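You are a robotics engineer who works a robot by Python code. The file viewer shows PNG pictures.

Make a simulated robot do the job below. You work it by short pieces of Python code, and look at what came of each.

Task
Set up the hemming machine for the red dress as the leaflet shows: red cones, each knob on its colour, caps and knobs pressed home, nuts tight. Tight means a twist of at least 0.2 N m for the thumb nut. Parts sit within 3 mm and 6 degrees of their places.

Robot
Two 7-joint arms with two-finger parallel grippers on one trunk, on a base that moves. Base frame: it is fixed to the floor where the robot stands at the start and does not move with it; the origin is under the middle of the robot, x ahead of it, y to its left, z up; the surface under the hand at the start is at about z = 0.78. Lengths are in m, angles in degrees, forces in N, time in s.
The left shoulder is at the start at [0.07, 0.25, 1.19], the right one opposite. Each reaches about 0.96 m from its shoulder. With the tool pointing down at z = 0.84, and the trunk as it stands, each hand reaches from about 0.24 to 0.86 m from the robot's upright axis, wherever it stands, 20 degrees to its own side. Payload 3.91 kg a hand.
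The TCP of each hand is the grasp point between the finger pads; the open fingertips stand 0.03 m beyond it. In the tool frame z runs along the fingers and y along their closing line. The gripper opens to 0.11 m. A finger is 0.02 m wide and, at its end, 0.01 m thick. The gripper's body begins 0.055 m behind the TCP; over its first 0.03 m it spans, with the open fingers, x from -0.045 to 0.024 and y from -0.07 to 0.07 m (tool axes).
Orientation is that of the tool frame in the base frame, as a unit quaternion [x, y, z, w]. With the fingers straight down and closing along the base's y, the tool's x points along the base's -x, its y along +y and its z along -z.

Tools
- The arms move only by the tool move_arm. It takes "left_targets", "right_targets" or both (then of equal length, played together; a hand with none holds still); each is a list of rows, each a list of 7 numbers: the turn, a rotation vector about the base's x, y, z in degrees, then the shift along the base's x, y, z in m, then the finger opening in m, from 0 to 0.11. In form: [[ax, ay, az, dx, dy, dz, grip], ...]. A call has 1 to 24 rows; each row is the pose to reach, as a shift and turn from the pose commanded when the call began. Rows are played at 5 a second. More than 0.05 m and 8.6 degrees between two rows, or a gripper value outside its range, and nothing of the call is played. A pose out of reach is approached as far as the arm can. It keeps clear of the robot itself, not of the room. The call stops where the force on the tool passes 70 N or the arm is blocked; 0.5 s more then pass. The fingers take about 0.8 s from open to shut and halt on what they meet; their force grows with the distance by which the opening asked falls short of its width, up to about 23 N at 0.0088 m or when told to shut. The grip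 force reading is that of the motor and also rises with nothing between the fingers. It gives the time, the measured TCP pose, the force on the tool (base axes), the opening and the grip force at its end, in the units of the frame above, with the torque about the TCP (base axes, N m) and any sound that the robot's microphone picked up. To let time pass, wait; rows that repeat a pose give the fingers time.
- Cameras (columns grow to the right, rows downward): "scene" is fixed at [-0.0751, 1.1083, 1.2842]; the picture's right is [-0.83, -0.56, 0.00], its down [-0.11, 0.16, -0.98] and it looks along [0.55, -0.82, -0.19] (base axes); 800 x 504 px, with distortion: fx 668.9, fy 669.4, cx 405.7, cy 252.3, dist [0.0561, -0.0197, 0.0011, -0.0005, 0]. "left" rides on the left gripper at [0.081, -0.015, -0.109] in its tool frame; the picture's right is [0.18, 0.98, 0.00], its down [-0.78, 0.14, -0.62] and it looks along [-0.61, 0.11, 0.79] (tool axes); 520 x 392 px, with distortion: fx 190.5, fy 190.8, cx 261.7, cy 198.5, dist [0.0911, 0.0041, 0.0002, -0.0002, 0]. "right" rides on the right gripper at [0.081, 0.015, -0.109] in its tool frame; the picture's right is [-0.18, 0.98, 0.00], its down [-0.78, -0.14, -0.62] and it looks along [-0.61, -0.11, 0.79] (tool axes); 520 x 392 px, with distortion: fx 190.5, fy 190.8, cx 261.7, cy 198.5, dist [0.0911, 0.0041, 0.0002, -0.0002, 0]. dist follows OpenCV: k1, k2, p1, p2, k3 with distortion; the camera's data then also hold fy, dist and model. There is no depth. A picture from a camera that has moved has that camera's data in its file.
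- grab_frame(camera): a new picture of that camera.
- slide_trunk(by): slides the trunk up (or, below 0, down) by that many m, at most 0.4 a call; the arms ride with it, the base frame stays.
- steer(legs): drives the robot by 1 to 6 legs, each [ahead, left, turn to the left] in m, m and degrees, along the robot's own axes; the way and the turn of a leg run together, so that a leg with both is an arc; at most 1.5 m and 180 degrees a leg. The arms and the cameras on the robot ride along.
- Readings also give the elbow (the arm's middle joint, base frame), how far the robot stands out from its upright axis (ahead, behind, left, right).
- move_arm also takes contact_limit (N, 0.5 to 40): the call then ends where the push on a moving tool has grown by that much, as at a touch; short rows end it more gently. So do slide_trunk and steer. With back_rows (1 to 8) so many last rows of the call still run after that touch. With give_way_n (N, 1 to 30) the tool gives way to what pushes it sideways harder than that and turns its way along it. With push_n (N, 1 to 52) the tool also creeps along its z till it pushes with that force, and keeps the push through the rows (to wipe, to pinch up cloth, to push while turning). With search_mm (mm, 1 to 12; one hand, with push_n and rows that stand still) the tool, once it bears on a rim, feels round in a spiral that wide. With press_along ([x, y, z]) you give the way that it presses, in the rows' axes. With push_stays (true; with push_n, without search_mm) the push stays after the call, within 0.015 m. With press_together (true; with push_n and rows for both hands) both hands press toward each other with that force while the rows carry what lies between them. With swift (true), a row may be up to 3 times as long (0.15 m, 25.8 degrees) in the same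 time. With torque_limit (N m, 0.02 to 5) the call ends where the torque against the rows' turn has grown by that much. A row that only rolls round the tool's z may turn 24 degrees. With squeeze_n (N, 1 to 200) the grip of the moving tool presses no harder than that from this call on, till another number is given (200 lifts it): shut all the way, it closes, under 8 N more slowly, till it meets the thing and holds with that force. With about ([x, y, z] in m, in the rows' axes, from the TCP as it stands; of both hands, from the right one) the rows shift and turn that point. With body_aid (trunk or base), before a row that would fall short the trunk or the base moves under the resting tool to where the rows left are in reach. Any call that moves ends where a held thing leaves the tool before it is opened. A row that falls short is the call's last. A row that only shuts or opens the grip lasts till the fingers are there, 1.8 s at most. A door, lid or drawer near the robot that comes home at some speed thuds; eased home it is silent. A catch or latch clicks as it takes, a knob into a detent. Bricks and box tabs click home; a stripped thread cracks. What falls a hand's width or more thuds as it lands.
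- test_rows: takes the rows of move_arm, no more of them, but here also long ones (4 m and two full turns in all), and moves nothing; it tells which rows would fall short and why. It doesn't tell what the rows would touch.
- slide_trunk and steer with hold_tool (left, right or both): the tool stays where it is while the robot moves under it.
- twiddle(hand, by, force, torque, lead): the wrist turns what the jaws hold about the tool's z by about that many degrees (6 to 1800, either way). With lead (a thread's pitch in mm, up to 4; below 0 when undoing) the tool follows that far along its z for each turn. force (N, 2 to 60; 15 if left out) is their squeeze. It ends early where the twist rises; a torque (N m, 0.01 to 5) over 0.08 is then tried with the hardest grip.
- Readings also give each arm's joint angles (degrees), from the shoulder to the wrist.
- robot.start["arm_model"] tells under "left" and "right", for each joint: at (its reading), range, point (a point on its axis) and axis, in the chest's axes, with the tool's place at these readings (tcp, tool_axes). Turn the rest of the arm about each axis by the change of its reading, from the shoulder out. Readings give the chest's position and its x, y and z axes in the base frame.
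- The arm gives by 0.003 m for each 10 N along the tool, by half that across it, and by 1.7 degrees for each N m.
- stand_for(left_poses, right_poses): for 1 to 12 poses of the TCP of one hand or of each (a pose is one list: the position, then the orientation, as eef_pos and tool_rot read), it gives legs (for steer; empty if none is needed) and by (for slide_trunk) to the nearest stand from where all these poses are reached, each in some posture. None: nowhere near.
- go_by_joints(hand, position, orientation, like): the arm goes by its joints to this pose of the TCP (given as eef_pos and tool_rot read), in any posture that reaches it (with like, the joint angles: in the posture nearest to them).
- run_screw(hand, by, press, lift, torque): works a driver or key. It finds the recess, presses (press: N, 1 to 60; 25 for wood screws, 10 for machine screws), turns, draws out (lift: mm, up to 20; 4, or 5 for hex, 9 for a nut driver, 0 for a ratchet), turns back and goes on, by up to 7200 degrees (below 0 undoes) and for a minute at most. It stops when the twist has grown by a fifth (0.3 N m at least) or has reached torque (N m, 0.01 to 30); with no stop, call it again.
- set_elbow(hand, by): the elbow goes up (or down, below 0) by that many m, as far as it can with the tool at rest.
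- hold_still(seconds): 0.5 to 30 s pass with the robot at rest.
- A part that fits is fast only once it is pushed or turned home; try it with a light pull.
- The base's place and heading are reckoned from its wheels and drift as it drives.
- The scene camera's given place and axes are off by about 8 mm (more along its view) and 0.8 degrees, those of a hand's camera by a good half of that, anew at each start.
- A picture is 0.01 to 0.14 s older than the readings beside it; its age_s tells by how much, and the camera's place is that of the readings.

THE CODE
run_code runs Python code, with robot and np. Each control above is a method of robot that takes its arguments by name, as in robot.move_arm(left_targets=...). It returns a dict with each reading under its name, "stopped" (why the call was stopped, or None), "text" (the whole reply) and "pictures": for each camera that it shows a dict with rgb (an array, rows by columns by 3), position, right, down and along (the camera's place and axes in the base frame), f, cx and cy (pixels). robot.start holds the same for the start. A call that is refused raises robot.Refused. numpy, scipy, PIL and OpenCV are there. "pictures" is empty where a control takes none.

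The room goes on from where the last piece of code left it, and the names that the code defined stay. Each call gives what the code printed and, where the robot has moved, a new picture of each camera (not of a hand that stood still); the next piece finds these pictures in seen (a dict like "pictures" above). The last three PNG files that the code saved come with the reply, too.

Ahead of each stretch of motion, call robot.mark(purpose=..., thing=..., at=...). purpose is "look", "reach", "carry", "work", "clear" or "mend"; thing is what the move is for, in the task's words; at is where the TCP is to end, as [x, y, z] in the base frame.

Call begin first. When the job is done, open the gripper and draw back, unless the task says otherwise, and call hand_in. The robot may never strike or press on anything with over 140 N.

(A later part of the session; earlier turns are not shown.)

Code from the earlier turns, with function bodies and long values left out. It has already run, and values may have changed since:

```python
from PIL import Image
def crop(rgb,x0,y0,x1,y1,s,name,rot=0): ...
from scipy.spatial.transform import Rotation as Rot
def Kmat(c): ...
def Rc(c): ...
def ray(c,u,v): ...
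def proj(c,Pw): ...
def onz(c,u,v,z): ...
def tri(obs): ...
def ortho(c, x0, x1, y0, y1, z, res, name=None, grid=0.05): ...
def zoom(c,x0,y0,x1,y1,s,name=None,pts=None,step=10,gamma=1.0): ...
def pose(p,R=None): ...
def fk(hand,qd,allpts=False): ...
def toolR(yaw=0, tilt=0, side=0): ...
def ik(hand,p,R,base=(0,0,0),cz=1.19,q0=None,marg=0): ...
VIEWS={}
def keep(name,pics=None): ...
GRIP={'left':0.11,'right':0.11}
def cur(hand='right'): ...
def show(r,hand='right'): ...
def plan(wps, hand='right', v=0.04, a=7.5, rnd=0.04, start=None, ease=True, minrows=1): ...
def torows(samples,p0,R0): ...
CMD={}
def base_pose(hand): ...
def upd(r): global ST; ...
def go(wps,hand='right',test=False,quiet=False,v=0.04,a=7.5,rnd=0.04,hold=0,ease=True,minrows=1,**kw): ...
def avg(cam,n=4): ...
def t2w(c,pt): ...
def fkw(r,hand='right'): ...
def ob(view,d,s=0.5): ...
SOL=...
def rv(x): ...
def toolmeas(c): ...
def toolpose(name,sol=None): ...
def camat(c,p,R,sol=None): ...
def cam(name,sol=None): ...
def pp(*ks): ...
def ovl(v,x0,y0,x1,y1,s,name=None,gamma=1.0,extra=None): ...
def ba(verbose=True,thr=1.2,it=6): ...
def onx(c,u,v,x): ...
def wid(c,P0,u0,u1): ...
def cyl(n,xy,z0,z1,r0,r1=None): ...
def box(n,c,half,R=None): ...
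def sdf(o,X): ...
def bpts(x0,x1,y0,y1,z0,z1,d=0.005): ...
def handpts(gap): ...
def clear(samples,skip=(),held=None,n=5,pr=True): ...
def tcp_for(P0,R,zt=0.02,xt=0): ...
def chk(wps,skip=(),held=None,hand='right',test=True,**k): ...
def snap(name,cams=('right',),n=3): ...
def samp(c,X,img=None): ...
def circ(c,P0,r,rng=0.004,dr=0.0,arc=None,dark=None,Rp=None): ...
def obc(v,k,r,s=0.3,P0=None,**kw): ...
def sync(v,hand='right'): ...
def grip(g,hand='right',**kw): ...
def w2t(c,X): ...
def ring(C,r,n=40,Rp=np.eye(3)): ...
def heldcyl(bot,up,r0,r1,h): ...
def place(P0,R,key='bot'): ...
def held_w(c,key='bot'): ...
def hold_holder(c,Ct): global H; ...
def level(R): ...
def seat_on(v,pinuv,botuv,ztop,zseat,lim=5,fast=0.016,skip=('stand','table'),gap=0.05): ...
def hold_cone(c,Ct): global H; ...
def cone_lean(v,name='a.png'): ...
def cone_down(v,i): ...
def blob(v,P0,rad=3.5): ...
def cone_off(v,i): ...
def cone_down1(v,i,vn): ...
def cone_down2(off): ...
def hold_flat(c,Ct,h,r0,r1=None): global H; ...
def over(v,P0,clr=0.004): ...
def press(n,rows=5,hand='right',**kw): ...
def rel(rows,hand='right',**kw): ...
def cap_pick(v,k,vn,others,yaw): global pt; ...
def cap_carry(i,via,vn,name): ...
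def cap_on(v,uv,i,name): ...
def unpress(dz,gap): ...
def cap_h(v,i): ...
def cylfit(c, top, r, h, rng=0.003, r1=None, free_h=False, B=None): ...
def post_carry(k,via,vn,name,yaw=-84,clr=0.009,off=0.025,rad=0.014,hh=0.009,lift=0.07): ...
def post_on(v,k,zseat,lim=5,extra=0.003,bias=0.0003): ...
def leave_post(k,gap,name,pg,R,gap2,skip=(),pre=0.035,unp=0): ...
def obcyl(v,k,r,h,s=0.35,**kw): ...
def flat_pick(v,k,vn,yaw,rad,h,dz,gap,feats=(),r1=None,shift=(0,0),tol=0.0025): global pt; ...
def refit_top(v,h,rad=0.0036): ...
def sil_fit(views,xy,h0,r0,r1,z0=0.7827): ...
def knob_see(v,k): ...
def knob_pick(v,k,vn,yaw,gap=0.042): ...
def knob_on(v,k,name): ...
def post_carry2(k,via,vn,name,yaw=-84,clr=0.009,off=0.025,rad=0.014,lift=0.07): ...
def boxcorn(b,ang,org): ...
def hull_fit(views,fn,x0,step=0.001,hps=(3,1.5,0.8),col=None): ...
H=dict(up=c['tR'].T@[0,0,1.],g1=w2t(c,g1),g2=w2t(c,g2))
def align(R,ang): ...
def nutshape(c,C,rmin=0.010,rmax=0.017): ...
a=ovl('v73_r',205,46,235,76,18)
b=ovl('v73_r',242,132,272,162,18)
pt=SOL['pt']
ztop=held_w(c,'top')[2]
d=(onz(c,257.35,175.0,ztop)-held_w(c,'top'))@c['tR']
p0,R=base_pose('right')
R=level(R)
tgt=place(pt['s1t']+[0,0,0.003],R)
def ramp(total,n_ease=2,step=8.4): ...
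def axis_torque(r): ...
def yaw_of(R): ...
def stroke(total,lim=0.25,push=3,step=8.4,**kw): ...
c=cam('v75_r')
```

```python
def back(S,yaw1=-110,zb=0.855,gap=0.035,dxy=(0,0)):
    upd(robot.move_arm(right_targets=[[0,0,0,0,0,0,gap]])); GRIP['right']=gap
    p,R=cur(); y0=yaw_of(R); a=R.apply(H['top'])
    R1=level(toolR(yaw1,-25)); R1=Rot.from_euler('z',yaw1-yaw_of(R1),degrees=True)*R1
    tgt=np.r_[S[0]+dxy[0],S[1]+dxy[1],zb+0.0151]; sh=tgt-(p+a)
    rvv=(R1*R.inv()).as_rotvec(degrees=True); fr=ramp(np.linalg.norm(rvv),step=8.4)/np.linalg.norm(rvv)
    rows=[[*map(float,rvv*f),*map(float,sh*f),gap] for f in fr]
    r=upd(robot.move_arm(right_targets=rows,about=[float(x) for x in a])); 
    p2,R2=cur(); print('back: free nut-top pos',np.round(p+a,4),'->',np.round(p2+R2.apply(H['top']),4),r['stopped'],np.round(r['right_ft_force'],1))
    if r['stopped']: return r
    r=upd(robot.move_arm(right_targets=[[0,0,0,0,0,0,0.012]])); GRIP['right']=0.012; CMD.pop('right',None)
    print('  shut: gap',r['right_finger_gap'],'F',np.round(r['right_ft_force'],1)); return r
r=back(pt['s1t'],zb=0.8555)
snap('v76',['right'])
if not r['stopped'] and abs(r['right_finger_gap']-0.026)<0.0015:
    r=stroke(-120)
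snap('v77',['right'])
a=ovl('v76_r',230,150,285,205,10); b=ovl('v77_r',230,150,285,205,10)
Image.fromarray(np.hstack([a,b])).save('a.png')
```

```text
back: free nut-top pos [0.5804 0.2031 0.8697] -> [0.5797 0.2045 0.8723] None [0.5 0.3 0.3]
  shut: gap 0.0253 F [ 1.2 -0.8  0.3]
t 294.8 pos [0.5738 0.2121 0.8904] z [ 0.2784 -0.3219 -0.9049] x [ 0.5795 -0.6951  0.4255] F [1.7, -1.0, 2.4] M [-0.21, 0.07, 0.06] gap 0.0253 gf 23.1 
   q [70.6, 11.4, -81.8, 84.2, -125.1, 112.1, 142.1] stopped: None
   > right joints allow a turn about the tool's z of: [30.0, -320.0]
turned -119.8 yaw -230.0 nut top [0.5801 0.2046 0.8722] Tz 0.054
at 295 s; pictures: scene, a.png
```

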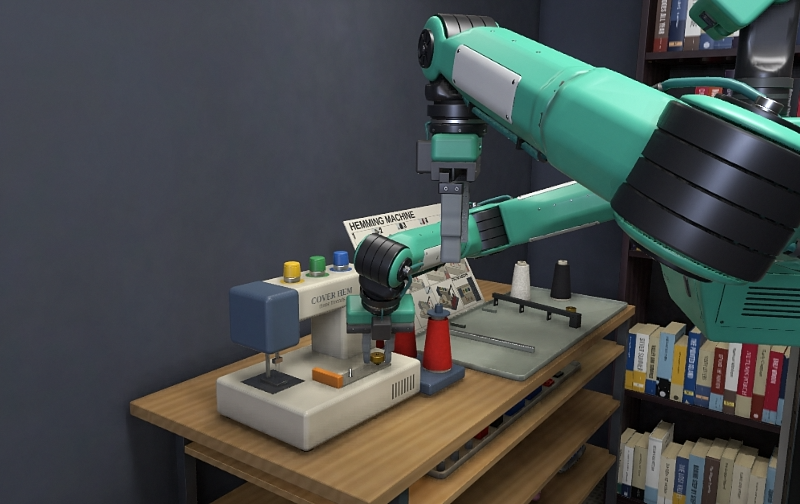

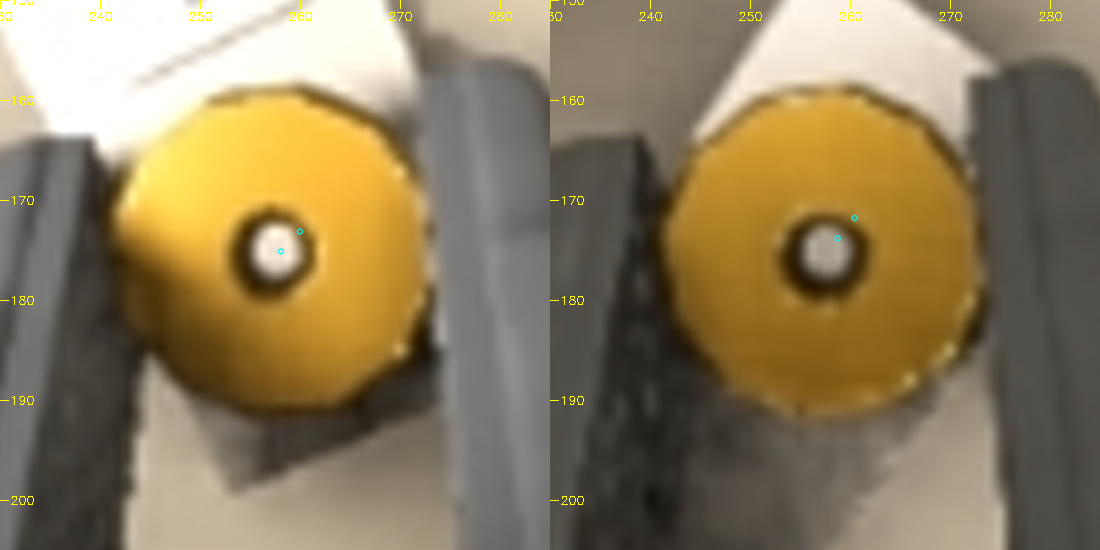

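```python
def back(S,yaw1=-110,zb=0.855,gap=0.035,dxy=(0,0),sq=12):
    upd(robot.move_arm(right_targets=[[0,0,0,0,0,0,gap]])); GRIP['right']=gap
    p,R=cur(); y0=yaw_of(R); a=R.apply(H['top'])
    R1=level(toolR(yaw1,-25)); R1=Rot.from_euler('z',yaw1-yaw_of(R1),degrees=True)*R1
    tgt=np.r_[S[0]+dxy[0],S[1]+dxy[1],zb+0.0151]; sh=tgt-(p+a)
    rvv=(R1*R.inv()).as_rotvec(degrees=True); fr=ramp(np.linalg.norm(rvv),step=8.4)/np.linalg.norm(rvv)
    rows=[[*map(float,rvv*f),*map(float,sh*f),gap] for f in fr]
    r=upd(robot.move_arm(right_targets=rows,about=[float(x) for x in a])); 
    p2,R2=cur(); print('back: free nut-top pos',np.round(p+a,4),'->',np.round(p2+R2.apply(H['top']),4),r['stopped'],np.round(r['right_ft_force'],1))
    if r['stopped']: return r
    r=upd(robot.move_arm(right_targets=[[0,0,0,0,0,0,0.012]],squeeze_n=sq)); GRIP['right']=0.012; CMD.pop('right',None)
    print('  shut: gap',r['right_finger_gap'],'F',np.round(r['right_ft_force'],1)); return r
NS=2
for i in range(2):
    r=back(pt['s1t'],zb=0.855)
    if r['stopped'] or abs(r['right_finger_gap']-0.026)>0.0015: break
    r=stroke(-120,lim=0.12,push=2); NS+=1
    if r['stopped']: break
snap('v78',['right','scene'])
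a=ovl('v78_r',230,150,285,205,10); b=zoom(cam('v78_s'),350,330,405,385,10)
Image.fromarray(np.hstack([a,b])).save('a.png')
```

```text
back: free nut-top pos [0.5792 0.2055 0.8702] -> [0.5808 0.2018 0.8704] None [ 0.1  0.1 -0.7]
  shut: gap 0.0259 F [-1.2  1.1  0.3]
t 303.9 pos [0.5731 0.2129 0.8878] z [ 0.2768 -0.3197 -0.9062] x [ 0.5774 -0.6984  0.4228] F [-0.9, 3.3, 0.6] M [0.02, 0.08, 0.02] gap 0.0258 gf 10.5 
   q [72.7, 11.7, -84.6, 84.2, -122.2, 110.2, 143.5] stopped: None
   > right joints allow a turn about the tool's z of: [30.0, -320.0]
turned -120.5 yaw -230.2 nut top [0.5793 0.2054 0.8696] Tz 0.006
back: free nut-top pos [0.5799 0.2051 0.8697] -> [0.5804 0.2024 0.8702] None [ 0.   0.1 -0.7]
  shut: gap 0.0257 F [-2.9 -0.2 -0.3]
t 313.6 pos [0.5728 0.2118 0.8872] z [ 0.2743 -0.3135 -0.9091] x [ 0.5825 -0.698   0.4165] F [-1.8, 7.8, -1.3] M [0.13, 0.06, 0.09] gap 0.0257 gf 11.6 
   q [71.9, 12.0, -83.3, 84.7, -122.9, 110.6, 142.9] stopped: None
   > right joints allow a turn about the tool's z of: [30.0, -320.0]
turned -120.1 yaw -229.9 nut top [0.579  0.2045 0.8689] Tz 0.055
at 314 s; pictures: scene, a.png
```

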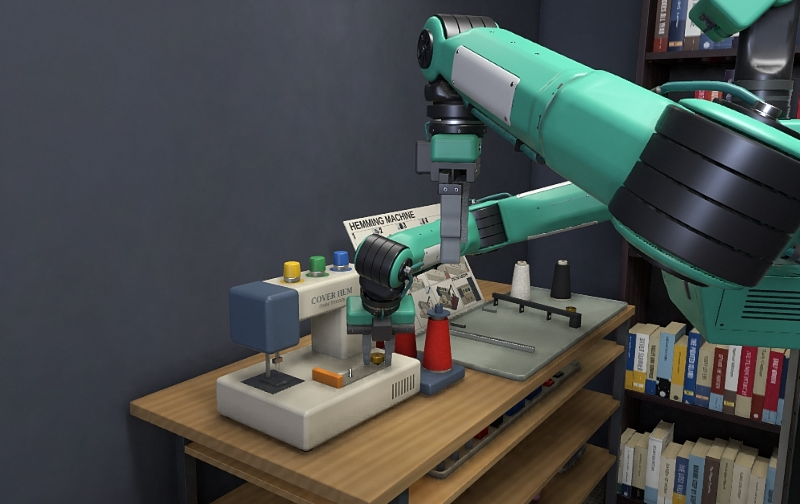

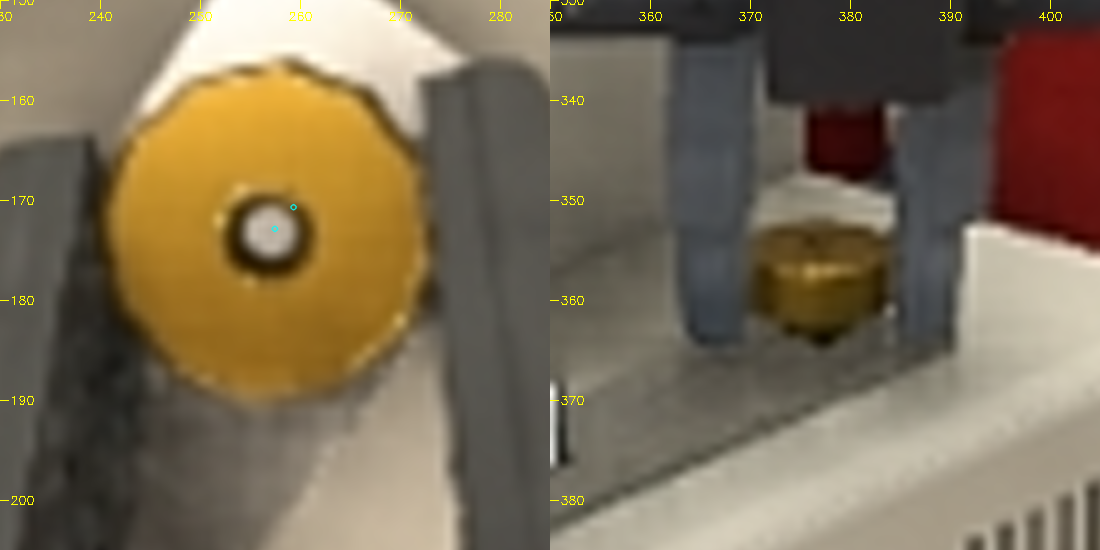

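```python
cs_=cam('v78_s')
S=pt['s1t']
def rng(z,r): t=np.linspace(0,2*np.pi,24,endpoint=False); return np.c_[S[0]+r*np.cos(t),S[1]+r*np.sin(t),z+0*t]
a=zoom(cs_,345,345,395,385,20,gamma=0.7,pts=proj(cs_,np.vstack([rng(0.8715,0.0131),[np.r_[S[:2],0.853]],[pt['s2t']],[np.r_[pt['s2t'][:2],0.853]]])))
Image.fromarray(a).save('a.png')
print(proj(cs_,np.r_[S[:2],0.8715]),proj(cs_,np.r_[S[:2],0.8705]))
for v in('v73_r','v74_r','v75_r','v76_r','v77_r','v78_r'):
    c=cam(v); print(v,np.round(held_w(c,'top'),4),end=' '); nutshape(c,held_w(c,'top'),0.009,0.017)
```

```text
[[376.9195 353.7943]] [[376.9171 354.337 ]]
v73_r [0.5713 0.1828 0.8879] r 0.013078333333333306 off [-0.0002  0.    ] amp 8.433989523087656e-05 corner at -12.148309292481109
v74_r [0.5798 0.2039 0.8715] r 0.013342499999999976 off [-0.0003 -0.0003] amp 5.5835325254982164e-05 corner at -9.303294487913814
v75_r [0.5805 0.2038 0.8714] r 0.013256666666666646 off [-0.0001  0.0008] amp 2.9104662518264494e-05 corner at 5.402491621287766
v76_r [0.5803 0.2045 0.8717] r 0.013333333333333313 off [-0.0004 -0.0004] amp 8.222264735614544e-05 corner at -6.205884950394945
v77_r [0.5802 0.2044 0.8722] r 0.01324999999999998 off [0.     0.0007] amp 5.747900050767219e-05 corner at -1.3187280741772807
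v78_r [0.579  0.2049 0.8694] r 0.01336083333333331 off [ 0.0012 -0.0006] amp 8.982247992697768e-05 corner at -6.486499059697553
at 314 s; pictures: a.png
```

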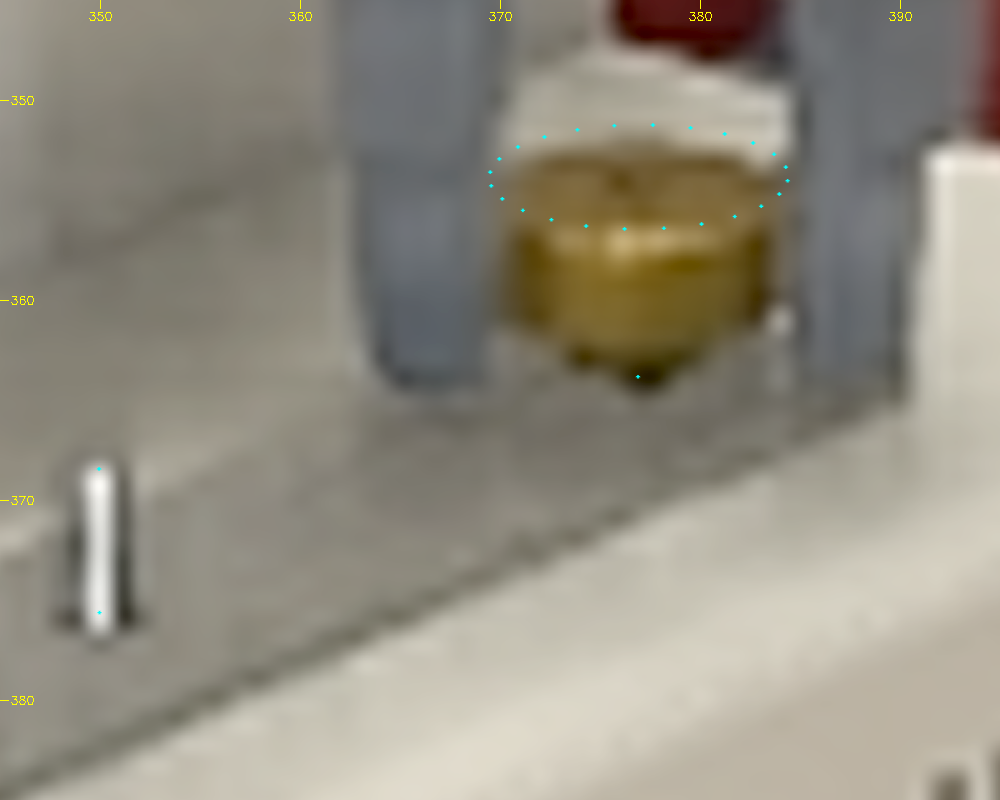

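```python
def nut_off(name=None):
    snap('tmp',['right']); c=cam('tmp_r'); C=held_w(c,'top'); 
    import io,contextlib
    with contextlib.redirect_stdout(io.StringIO()):
        x,_=nutshape(c,C,0.0075,0.018); C2=C+np.r_[x[1:3],0]; x2,_=nutshape(c,C2,0.009,0.017)
    VIEWS.pop('tmp_r',None)
    return np.r_[x[1:3]+x2[1:3],0],x2[0]
def back(yaw1=-110,dz=0.0,gap=0.035,sq=12):
    upd(robot.move_arm(right_targets=[[0,0,0,0,0,0,gap]])); GRIP['right']=gap
    off,rad=nut_off(); p,R=cur(); a=R.apply(H['top'])
    R1=level(toolR(yaw1,-25)); R1=Rot.from_euler('z',yaw1-yaw_of(R1),degrees=True)*R1
    sh=off+[0,0,dz-(p+a)[2]] if dz>0.5 else off+[0,0,dz]
    assert np.linalg.norm(off)<0.004
    rvv=(R1*R.inv()).as_rotvec(degrees=True); fr=ramp(np.linalg.norm(rvv),step=8.4)/np.linalg.norm(rvv)
    rows=[[*map(float,rvv*f),*map(float,sh*f),gap] for f in fr]
    r=upd(robot.move_arm(right_targets=rows,about=[float(x) for x in a])); CMD.pop('right',None)
    off2,rad2=nut_off(); p2,R2=cur()
    print('back: off',np.round(off*1000,1),round(rad,5),'->',np.round(off2*1000,1),round(rad2,5),'z',round((p2+R2.apply(H['top']))[2],4),r['stopped'])
    if r['stopped']: return r,off2
    r=upd(robot.move_arm(right_targets=[[0,0,0,0,0,0,0.012]],squeeze_n=sq)); GRIP['right']=0.012
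    print('  shut: gap',r['right_finger_gap'],'F',np.round(r['right_ft_force'],1)); return r,off2
def stroke(total,lim=0.25,push=3,step=8.4,off=np.zeros(3),**kw):
    p,R=cur(); a=R.apply(H['top'])+off; g=GRIP['right']; AX['t']=R.inv().apply(a)
    rows=[[0,0,float(t),0,0,0,g] for t in ramp(total,step=step)]
    k=dict(about=[float(x) for x in a],torque_limit=lim,**kw)
    if push: k.update(push_n=push,press_along=[0,0,-1])
    r=upd(robot.move_arm(right_targets=rows,**k)); CMD.pop('right',None)
    p2,R2=cur(); print('  turned',round(yaw_of(R2)-yaw_of(R),1),'yaw',round(yaw_of(R2),1),'nut top',np.round(p2+R2.apply(H['top']),4),'F',np.round(r['right_ft_force'],1),'M',np.round(r['right_moment'],2),'Tz',round(axis_torque(r),3),'gap',r['right_finger_gap'],r['stopped'],[l for l in r['text'].split('\n') if 'heard' in l]); return r
AX={}
def axis_torque(r):
    p,R=cur(); a=R.apply(AX.get('t',H['top'])); F=np.array(r['right_ft_force']); M=np.array(r['right_moment'])
    return (M-np.cross(a,F))[2]
print(nut_off())
for i in range(2):
    r,off=back(dz=0.8695)
    if r['stopped'] or abs(r['right_finger_gap']-0.026)>0.0015: break
    r=stroke(-120,lim=0.12,push=2,off=off); NS+=1
    if r['stopped']: break
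snap('v79',['right','scene'])
a=ovl('v79_r',230,150,285,205,10); b=zoom(cam('v79_s'),350,330,405,385,10)
Image.fromarray(np.hstack([a,b])).save('a.png')
```

```text
(array([ 0.0012, -0.0006,  0.    ]), np.float64(0.013404166666666642))
back: off [ 1.2 -1.6  0. ] 0.0132 -> [-1.9  3.2  0. ] 0.01327 z 0.8675 None
  shut: gap 0.0258 F [-3.5  0.2 -0.3]
  turned -87.2 yaw -196.8 nut top [0.5774 0.2041 0.868 ] F [-0.9  1.5 -0.3] M [0.03 0.03 0.04] Tz 0.022 gap 0.0257 stopped in row 12 (right hand): the torque grew by the amount asked; the commanded pose is now the measured one []
at 323 s; pictures: scene, right, a.png
```

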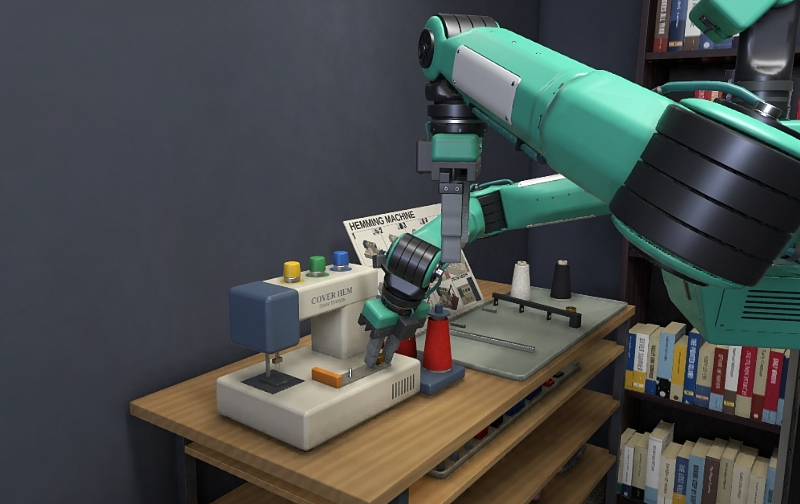

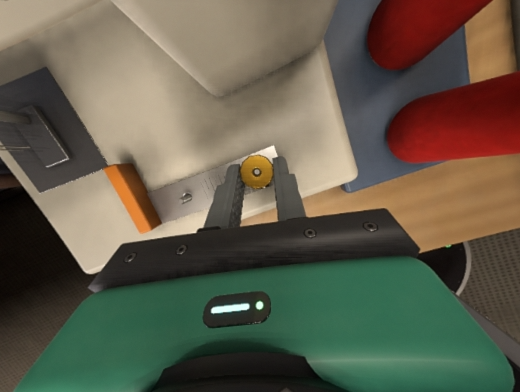

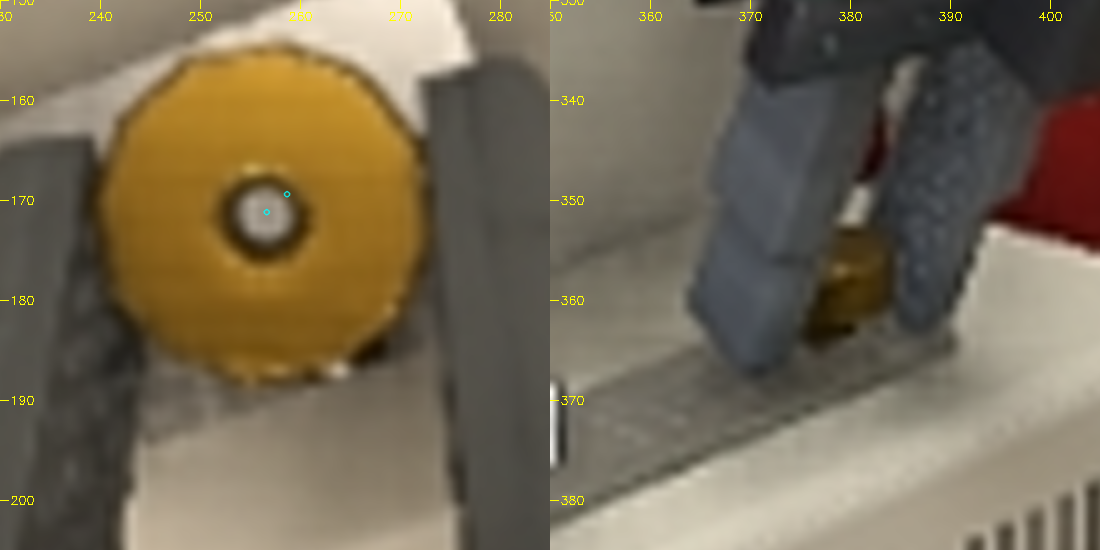

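```python
off,rad=nut_off(); print(off,rad)
r=stroke(-32,lim=0.22,push=0,step=3,off=off,squeeze_n=200)
print(r['text'])
```

```text
[ 0.0026 -0.0003  0.    ] 0.013509999999999977
  turned -31.9 yaw -228.7 nut top [0.5778 0.2072 0.8677] F [-0.5  0.3 -0.4] M [ 0.04  0.03 -0.01] Tz -0.008 gap 0.0254 None []
t: 325.4
left_eef_pos: [0.2919, 0.4563, 1.1626]
left_tool_rot: [-0.211, 0.978, -0.001, -0.001]
left_ft_force: [-0.9, 0.1, -0.5]
left_moment: [0.02, 0.0, -0.02]
left_finger_gap: 0.1101
left_grip_force: 0.2
left_joint angles: [105.7, 62.1, -79.1, 120.1, -70.6, 107.3, -118.4]
left_elbow: [-0.0022, 0.6531, 1.2381]
right_eef_pos: [0.5714, 0.2146, 0.8859]
right_tool_rot: [0.889, -0.403, 0.199, 0.087]
right_ft_force: [-0.5, 0.3, -0.4]
right_moment: [0.04, 0.03, -0.01]
right_finger_gap: 0.0254
right_grip_force: 22.3
right_joint angles: [79.1, 11.7, -93.1, 84.6, -114.5, 104.5, 145.8]
right_elbow: [0.5463, -0.0958, 1.1005]
right joints allow a turn about the tool's z of: [30.0, -320.0]
trunk travel left (down, up): [-0.617, 0.323]
robot x, y, heading: [-0.0013, -0.002, 24.2]
stands out: [0.662, 0.29, 0.672, 0.377]
chest position: [0.0035, 0.0041, 1.1799]
chest axes: [[0.9116, 0.411, -0.0039], [-0.411, 0.9116, -0.0014], [0.003, 0.0029, 1.0]]
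at 325 s; pictures: scene, right
```

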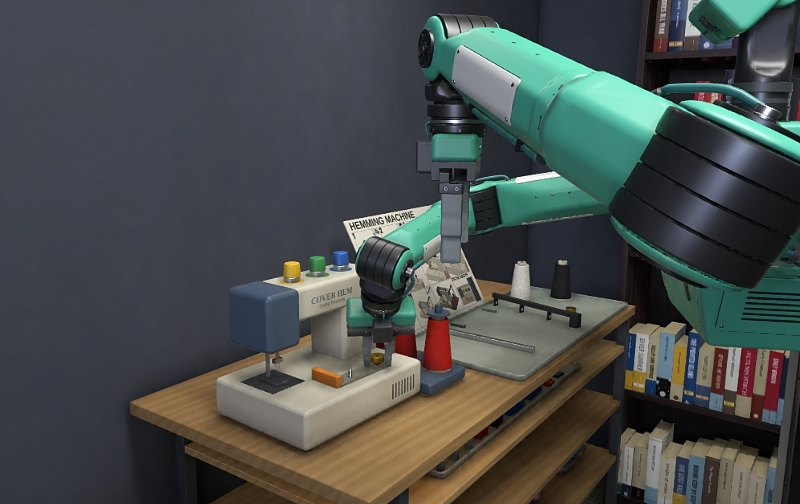

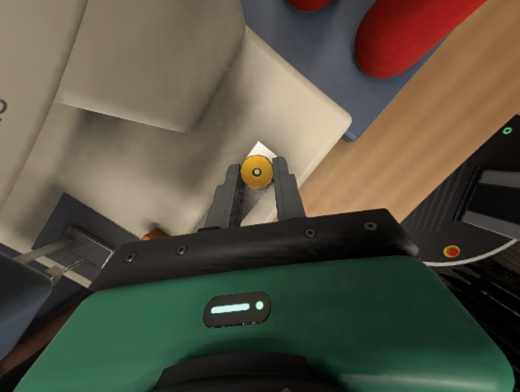

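```python
def back(yaw1=-110,dz=0.0,gap=0.035,sq=12,gain=0.8):
    off,rad=nut_off(); p,R=cur()
    upd(robot.move_arm(right_targets=[[0,0,0,0,0,0,gap]])); GRIP['right']=gap
    p,R_=cur(); a=R_.apply(AX['t'])
    R1=level(toolR(yaw1,-25)); R1=Rot.from_euler('z',yaw1-yaw_of(R1),degrees=True)*R1
    e=R1.apply(AX['t']-H['top']); e[2]=0
    sh=gain*e+[0,0,dz-(p+R_.apply(H['top']))[2] if dz>0.5 else dz]
    rvv=(R1*R_.inv()).as_rotvec(degrees=True); fr=ramp(np.linalg.norm(rvv),step=8.4)/np.linalg.norm(rvv)
    rows=[[*map(float,rvv*f),*map(float,sh*f),gap] for f in fr]
    r=upd(robot.move_arm(right_targets=rows,about=[float(x) for x in a])); CMD.pop('right',None)
    off2,rad2=nut_off(); p2,R2=cur()
    print('back: sh',np.round(sh*1000,1),'-> off',np.round(off2*1000,1),round(rad2,5),'z',round((p2+R2.apply(H['top']))[2],4),r['stopped'])
    if r['stopped']: return r,off2
    r=upd(robot.move_arm(right_targets=[[0,0,0,0,0,0,0.012]],squeeze_n=sq)); GRIP['right']=0.012
    print('  shut: gap',r['right_finger_gap'],'F',np.round(r['right_ft_force'],1)); return r,off2
snap('v80',['scene'])
for i in range(2):
    r,off=back(dz=0.8692)
    if r['stopped'] or abs(r['right_finger_gap']-0.026)>0.0015: break
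    r=stroke(-120,lim=0.16,push=0,off=off); NS+=1
    if r['stopped']: break
snap('v81',['right','scene'])
a=zoom(cam('v78_s'),360,345,395,375,12,gamma=0.7); b=zoom(cam('v80_s'),360,345,395,375,12,gamma=0.7); d=zoom(cam('v81_s'),360,345,395,375,12,gamma=0.7)
Image.fromarray(np.hstack([a,b,d])).save('a.png')
```

```text
back: sh [0.4 2.  1.4] -> off [ 0.2 -0.   0. ] 0.01366 z 0.868 None
  shut: gap 0.0256 F [-0.1 -2.1  2.6]
  turned -120.1 yaw -229.8 nut top [0.5795 0.2051 0.869 ] F [-2.   2.7 -0.2] M [ 0.01  0.03 -0.04] Tz -0.041 gap 0.0256 None []
back: sh [ 0.1 -0.  -1.2] -> off [-0.6  0.5  0. ] 0.01369 z 0.8677 None
  shut: gap 0.0258 F [-1.2  0.5  0. ]
  turned -120.2 yaw -230.2 nut top [0.58   0.2053 0.8677] F [3.6 1.8 0. ] M [ 0.08 -0.02  0.03] Tz -0.008 gap 0.0256 None []
at 344 s; pictures: scene, a.png
```

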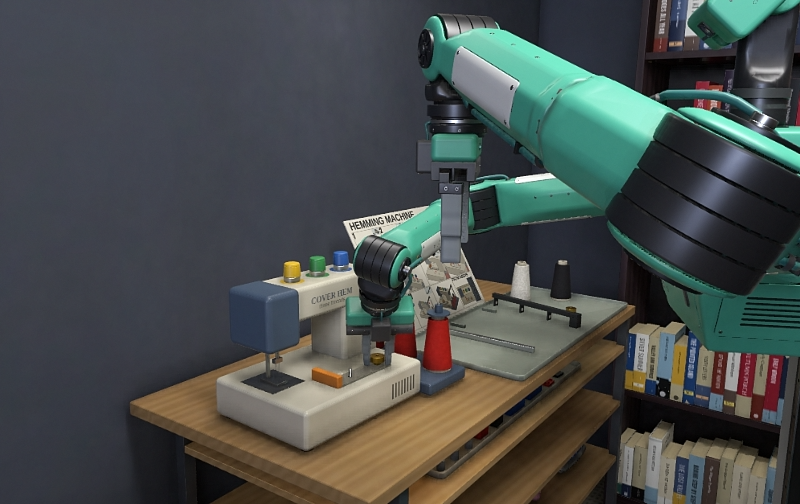

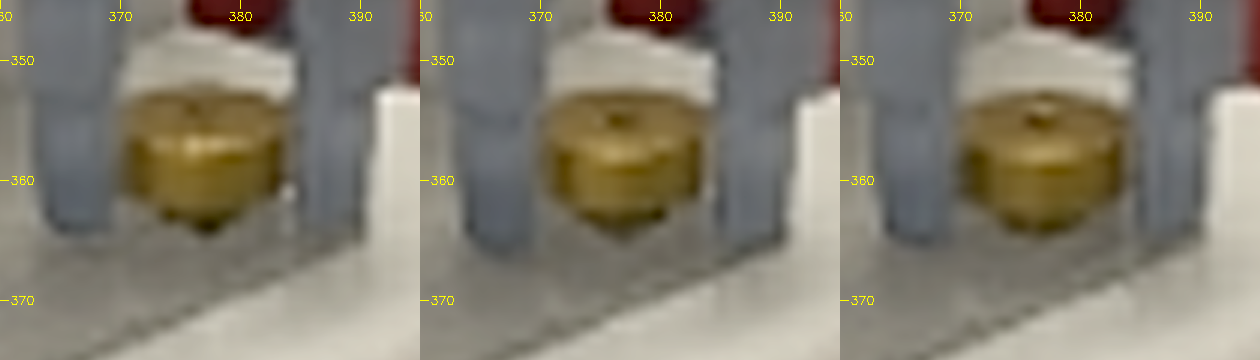

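```python
for i in range(3):
    r,off=back(dz=0.8692)
    if r['stopped'] or abs(r['right_finger_gap']-0.026)>0.0015: break
    r=stroke(-120,lim=0.16,push=0,off=off); NS+=1
    if r['stopped']: break
snap('v82',['right','scene'])
a=zoom(cam('v80_s'),360,345,395,375,12,gamma=0.7); b=zoom(cam('v81_s'),360,345,395,375,12,gamma=0.7); d=zoom(cam('v82_s'),360,345,395,375,12,gamma=0.7)
Image.fromarray(np.hstack([a,b,d])).save('a.png'); print(NS)
```

```text
back: sh [-0.5  0.4  1.9] -> off [0.6 0.4 0. ] 0.01351 z 0.8695 None
  shut: gap 0.0258 F [ 1.2 -2.9  1.2]
  turned -119.9 yaw -230.0 nut top [0.5793 0.2044 0.87  ] F [ 0.  -3.   3.2] M [-0.11  0.1   0.  ] Tz 0.019 gap 0.0258 None []
back: sh [ 0.5  0.3 -0.5] -> off [ 0.  -0.3  0. ] 0.01344 z 0.8697 None
  shut: gap 0.0255 F [-0.4 -1.  -0.1]
  turned -119.9 yaw -230.0 nut top [0.5785 0.2043 0.8694] F [-2.5  1.  -0.4] M [0.01 0.05 0.01] Tz 0.023 gap 0.0258 None []
back: sh [ 0.  -0.2 -0.3] -> off [ 0.3 -0.6  0. ] 0.01352 z 0.868 None
  shut: gap 0.0258 F [ 3.  -0.6 -0.1]
  turned -120.2 yaw -229.9 nut top [0.5804 0.204  0.8685] F [-1.1 -1.7 -0.1] M [ 0.03 -0.04 -0.02] Tz -0.003 gap 0.0258 None []
10
at 371 s; pictures: scene, a.png
```

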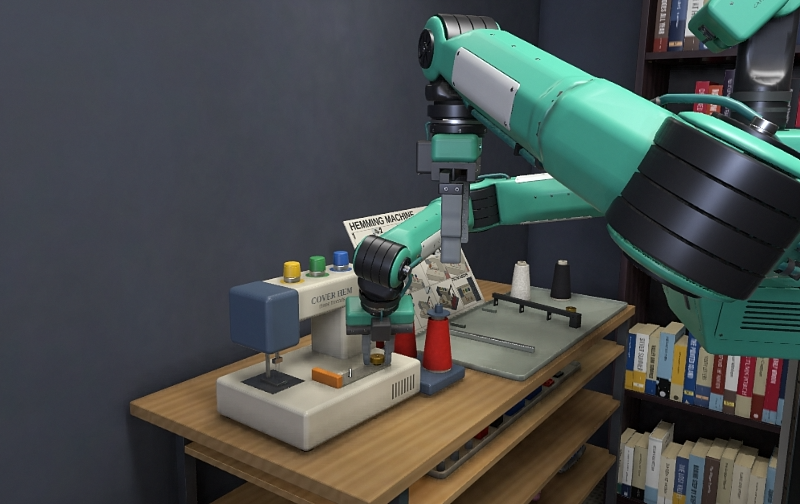

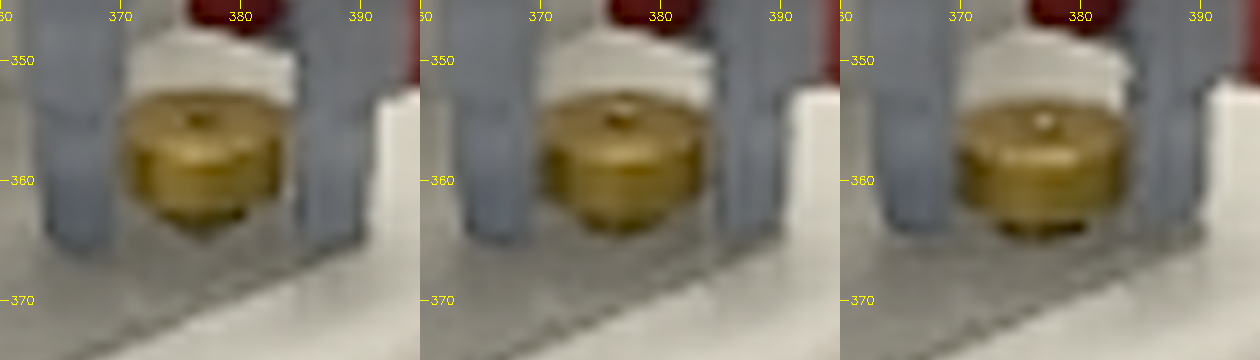

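```python
for i in range(3):
    r,off=back(dz=0.8688)
    if r['stopped'] or abs(r['right_finger_gap']-0.026)>0.0015: break
    r=stroke(-120,lim=0.15,push=0,off=off); NS+=1
    if r['stopped'] or axis_torque(r)>0.1: break
snap('v83',['right','scene'])
a=zoom(cam('v81_s'),360,345,395,375,12,gamma=0.7); b=zoom(cam('v82_s'),360,345,395,375,12,gamma=0.7); d=zoom(cam('v83_s'),360,345,395,375,12,gamma=0.7)
Image.fromarray(np.hstack([a,b,d])).save('a.png'); print(NS)
```

```text
back: sh [ 0.2 -0.5  0.2] -> off [ 0.1 -0.6  0. ] 0.01356 z 0.8688 None
  shut: gap 0.0258 F [ 0.   0.7 -0.5]
  turned -120.1 yaw -229.9 nut top [0.5794 0.2034 0.8674] F [1.4 6.  0.2] M [0.13 0.03 0.09] Tz 0.047 gap 0.0255 None []
back: sh [ 0.1 -0.5  1.4] -> off [0.2 0.7 0. ] 0.01324 z 0.8705 None
  shut: gap 0.0257 F [-1.1  2.4  2.2]
  turned -119.7 yaw -229.6 nut top [0.5795 0.2036 0.8709] F [-0.5  0.9  0.1] M [0.   0.08 0.06] Tz 0.058 gap 0.0257 None []
back: sh [ 0.2  0.6 -3. ] -> off [-0.1 -0.6  0. ] 0.01357 z 0.8679 None
  shut: gap 0.0258 F [-0.9  1.   0.7]
  turned -119.8 yaw -229.8 nut top [0.5808 0.203  0.868 ] F [1.8 1.9 2.1] M [ 0.03 -0.05  0.09] Tz 0.066 gap 0.0263 None []
13
at 399 s; pictures: scene, a.png
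```

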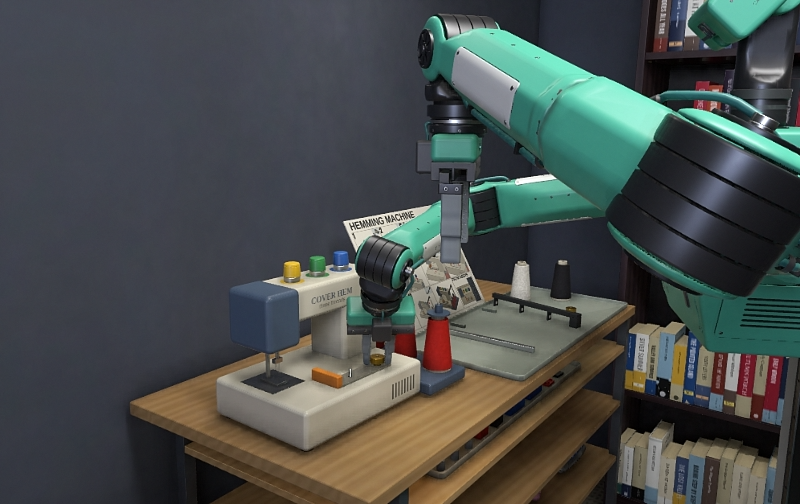

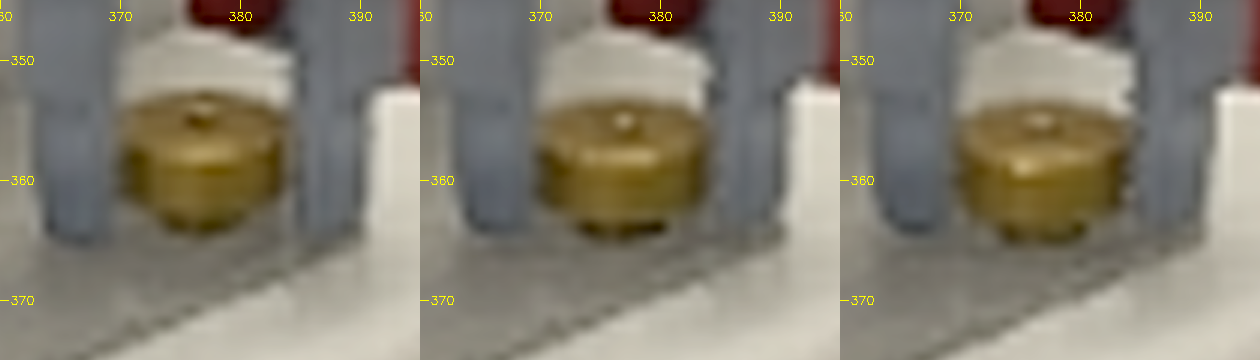

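```python
r,off=back(dz=0.8685,sq=200)
snap('v84',['right'])
print(robot.hold_still(seconds=0.6)['right_moment'])
r=stroke(-60,lim=0.24,push=0,step=3,off=off)
snap('v85',['right'])
a=ovl('v83_r',232,150,282,200,8); b=ovl('v84_r',232,150,282,200,8); d=ovl('v85_r',232,150,282,200,8)
Image.fromarray(np.hstack([a,b,d])).save('a.png')
```

```text
back: sh [-0.1 -0.5  1.1] -> off [ 1.3 -0.2  0. ] 0.01329 z 0.869 None
  shut: gap 0.0257 F [ 0.3 -0.2  0. ]
[0.01, -0.05, 0.0]
  turned -36.3 yaw -146.4 nut top [0.5792 0.2038 0.8687] F [-0.5 -1.8  0.7] M [-0.02  0.04 -0.09] Tz -0.076 gap 0.0254 stopped in row 14 (right hand): the torque grew by the amount asked; the commanded pose is now the measured one []
at 410 s; pictures: scene, right, a.png
```

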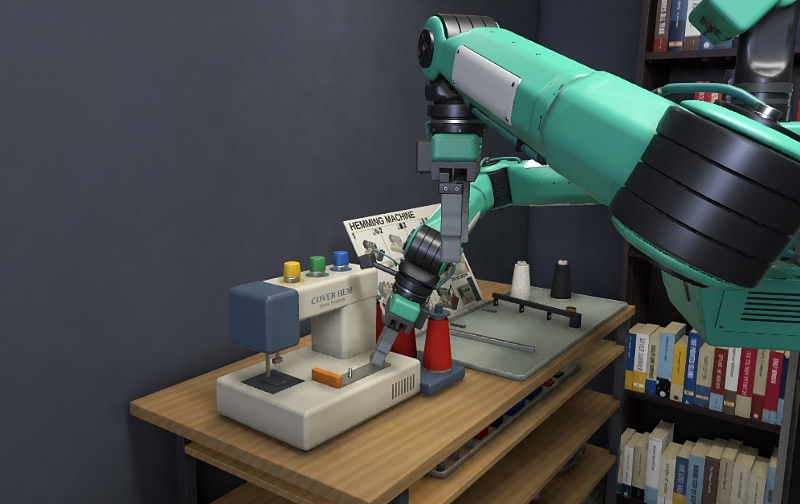

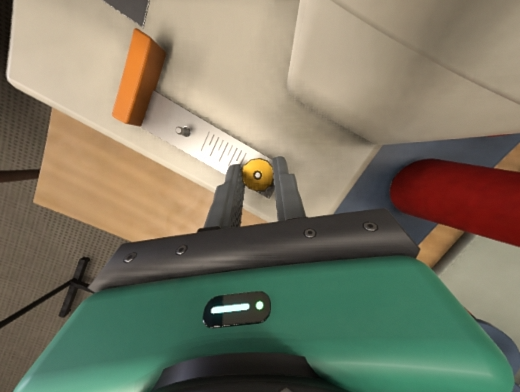

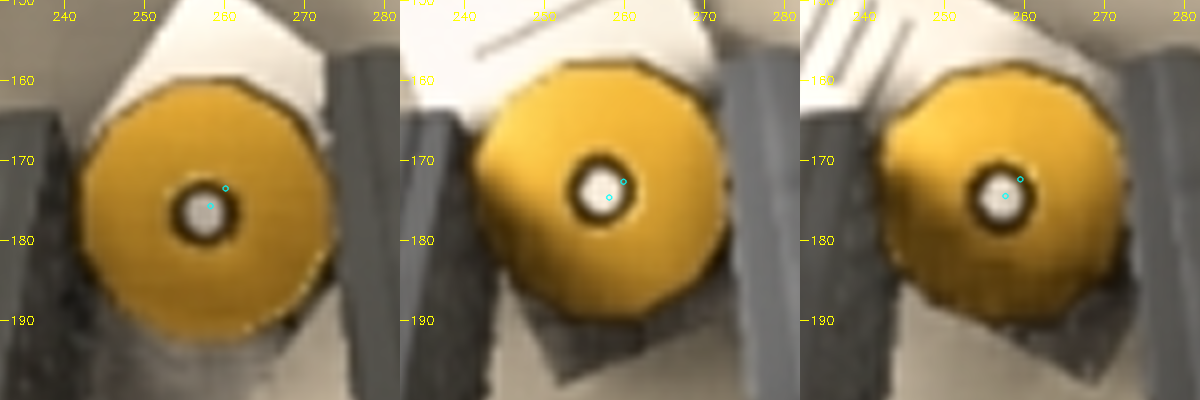

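```python
def nudge(total,n=3,hold=3,lim=0.5):
    p,R=cur(); a=R.apply(AX['t']); g=GRIP['right']
    rows=[[0,0,float(total*(i+1)/n),0,0,0,g] for i in range(n)]; rows+= [rows[-1]]*hold
    r=upd(robot.move_arm(right_targets=rows,about=[float(x) for x in a],torque_limit=lim)); CMD.pop('right',None)
    p2,R2=cur(); print('  turned',round(yaw_of(R2)-yaw_of(R),1),'yaw',round(yaw_of(R2),1),'F',np.round(r['right_ft_force'],1),'M',np.round(r['right_moment'],2),'Tz',round(axis_torque(r),3),'gap',r['right_finger_gap'],r['stopped'],[l for l in r['text'].split('\n') if 'heard' in l or 'mean' in l]); return r
off,_=nut_off(); p,R=cur(); AX['t']=H['top']+R.inv().apply(off)
for i in range(3):
    r=nudge(-5)
    if r['stopped'] or axis_torque(r)>0.29: break
snap('v86',['right'])
a=ovl('v85_r',232,150,282,200,10); b=ovl('v86_r',232,150,282,200,10)
Image.fromarray(np.hstack([a,b])).save('a.png')
```

```text
turned -4.5 yaw -150.9 F [ 1.5 -1.9 -0.2] M [0.04 0.02 0.03] Tz 0.054 gap 0.0254 None ['left_mean force: [-0.21, 0.07, 0.34]', 'right_mean force: [0.27, -1.85, -0.27]']
  turned -4.8 yaw -155.8 F [-0.8  0.7 -0.1] M [0.   0.04 0.14] Tz 0.13 gap 0.0254 None ['left_mean force: [0.22, 0.08, -0.17]', 'right_mean force: [-0.11, 0.12, -0.5]']
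  turned -5.0 yaw -160.8 F [-1.4  0.1  0.6] M [ 0.12 -0.02  0.14] Tz 0.135 gap 0.0254 None ['left_mean force: [-0.09, 0.05, 0.09]', 'right_mean force: [-1.03, 0.17, 0.31]']
at 414 s; pictures: scene, right, a.png
```

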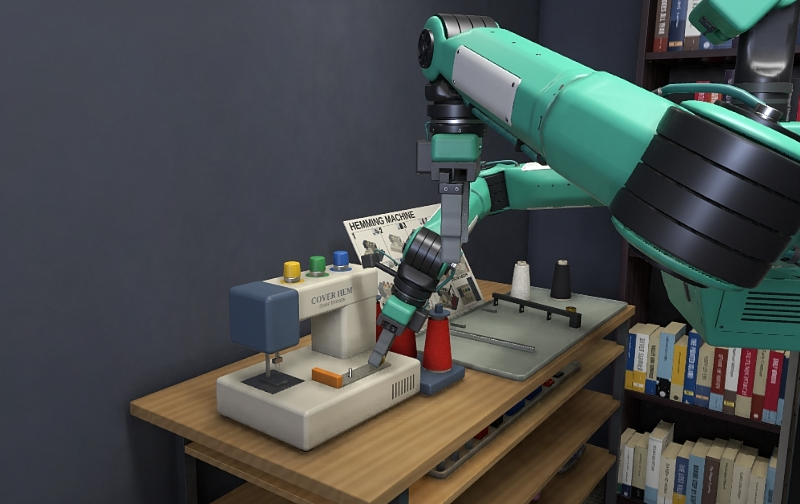

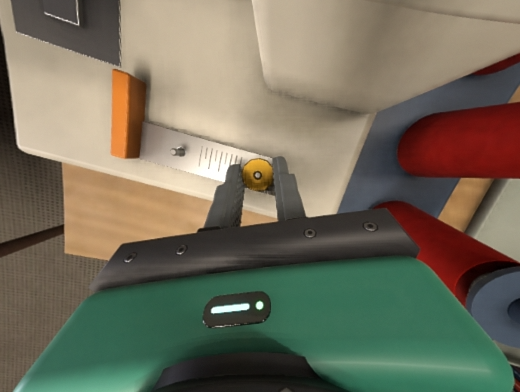

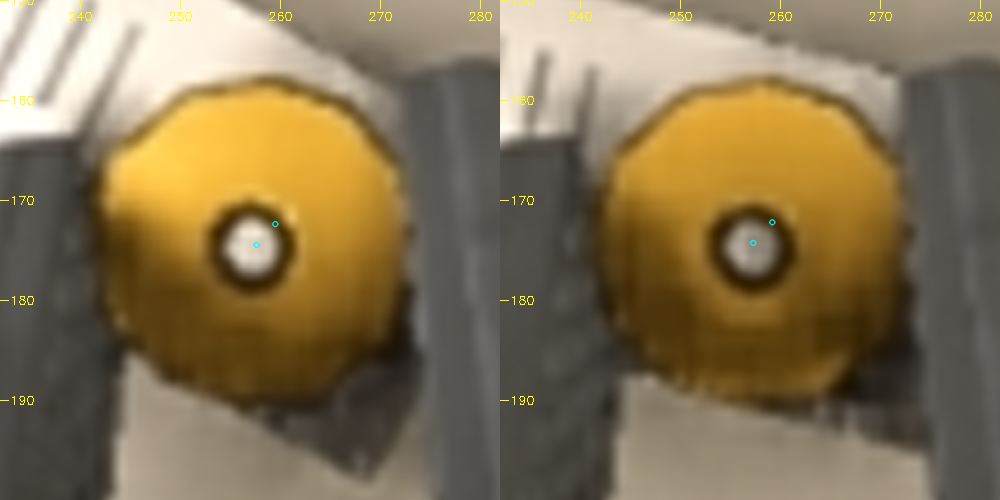

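```python
for i in range(4):
    r=nudge(-15,n=4,hold=2,lim=0.4)
    if r['stopped'] or axis_torque(r)>0.27: break
snap('v87',['right'])
a=ovl('v86_r',232,150,282,200,10); b=ovl('v87_r',232,150,282,200,10)
Image.fromarray(np.hstack([a,b])).save('a.png')
```

```text
turned -14.9 yaw -175.7 F [-0.6  0.2  0. ] M [-0.06 -0.01  0.19] Tz 0.188 gap 0.0254 None ['left_mean force: [-0.22, 0.49, 0.16]', 'right_mean force: [-0.66, -0.26, 0.0]']
  turned -15.0 yaw -190.7 F [ 0.3 -1.6 -0.1] M [-0.14  0.    0.09] Tz 0.105 gap 0.0259 None ['left_mean force: [-0.42, -0.23, -0.16]', 'right_mean force: [0.05, -3.08, 0.22]']
  turned -15.3 yaw -205.9 F [ 1.5 -1.2 -0.4] M [-0.02 -0.03  0.03] Tz 0.034 gap 0.0258 None ['left_mean force: [0.04, 0.11, -0.19]', 'right_mean force: [-0.46, -2.62, 0.42]']
  turned -14.7 yaw -220.6 F [-1.8  0.9  0. ] M [-0.01  0.1   0.1 ] Tz 0.105 gap 0.0258 None ['left_mean force: [0.39, 0.08, 0.16]', 'right_mean force: [-2.03, 0.38, 0.06]']
at 420 s; pictures: scene, right, a.png
```

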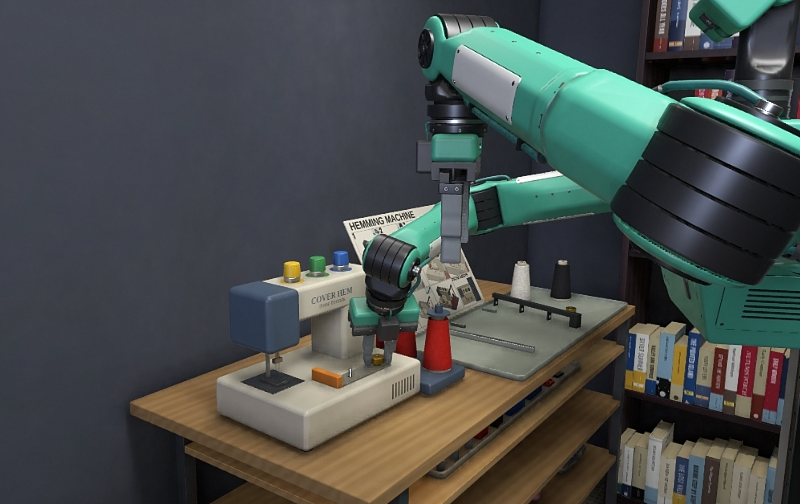

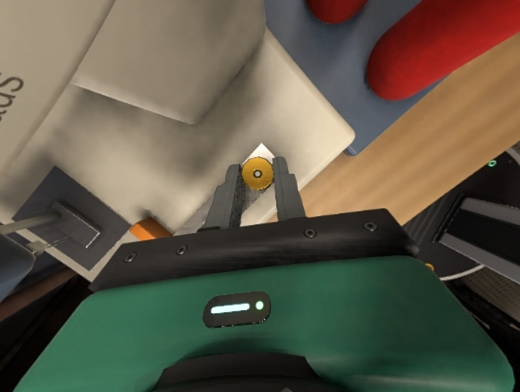

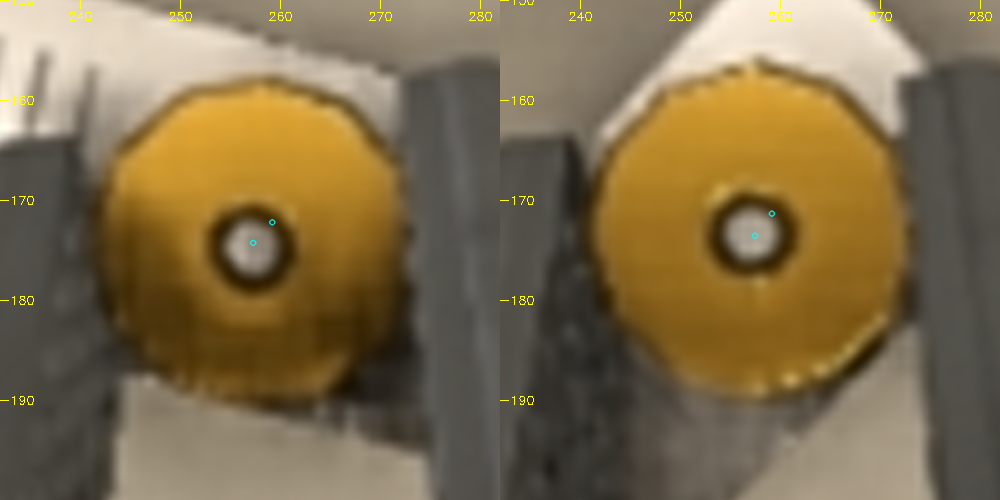

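```python
off,_=nut_off(); p,R=cur(); AX['t']=H['top']+R.inv().apply(off)
r,off=back(yaw1=-186.6,dz=0.8675,sq=200)
snap('v88',['right'])
print([robot.hold_still(seconds=0.5)['right_moment'] for _ in range(1)])
r=stroke(-40,lim=0.28,push=0,step=2,off=off)
print([l for l in r['text'].split('\n') if not l.startswith(('left','right','chest','stands','trunk','robot'))])
snap('v89',['right'])
a=ovl('v88_r',232,150,282,200,10); b=ovl('v89_r',232,150,282,200,10)
Image.fromarray(np.hstack([a,b])).save('a.png')
```

```text
back: sh [ 1.  -0.  -1.1] -> off [-0.6 -0.1  0. ] 0.01304 z 0.8675 None
  shut: gap 0.0255 F [-1.5 -0.1  0.3]
[[-0.01, 0.01, 0.04]]
  turned -3.1 yaw -189.7 nut top [0.5811 0.2055 0.8674] F [-1.7 -0.1  0.6] M [ 0.08  0.03 -0.06] Tz -0.056 gap 0.0253 stopped in row 3 (right hand): the torque grew by the amount asked; the commanded pose is now the measured one []
['t: 424.7', 'stopped in row 3 (right hand): the torque grew by the amount asked; the commanded pose is now the measured one']
at 425 s; pictures: scene, right, a.png
```

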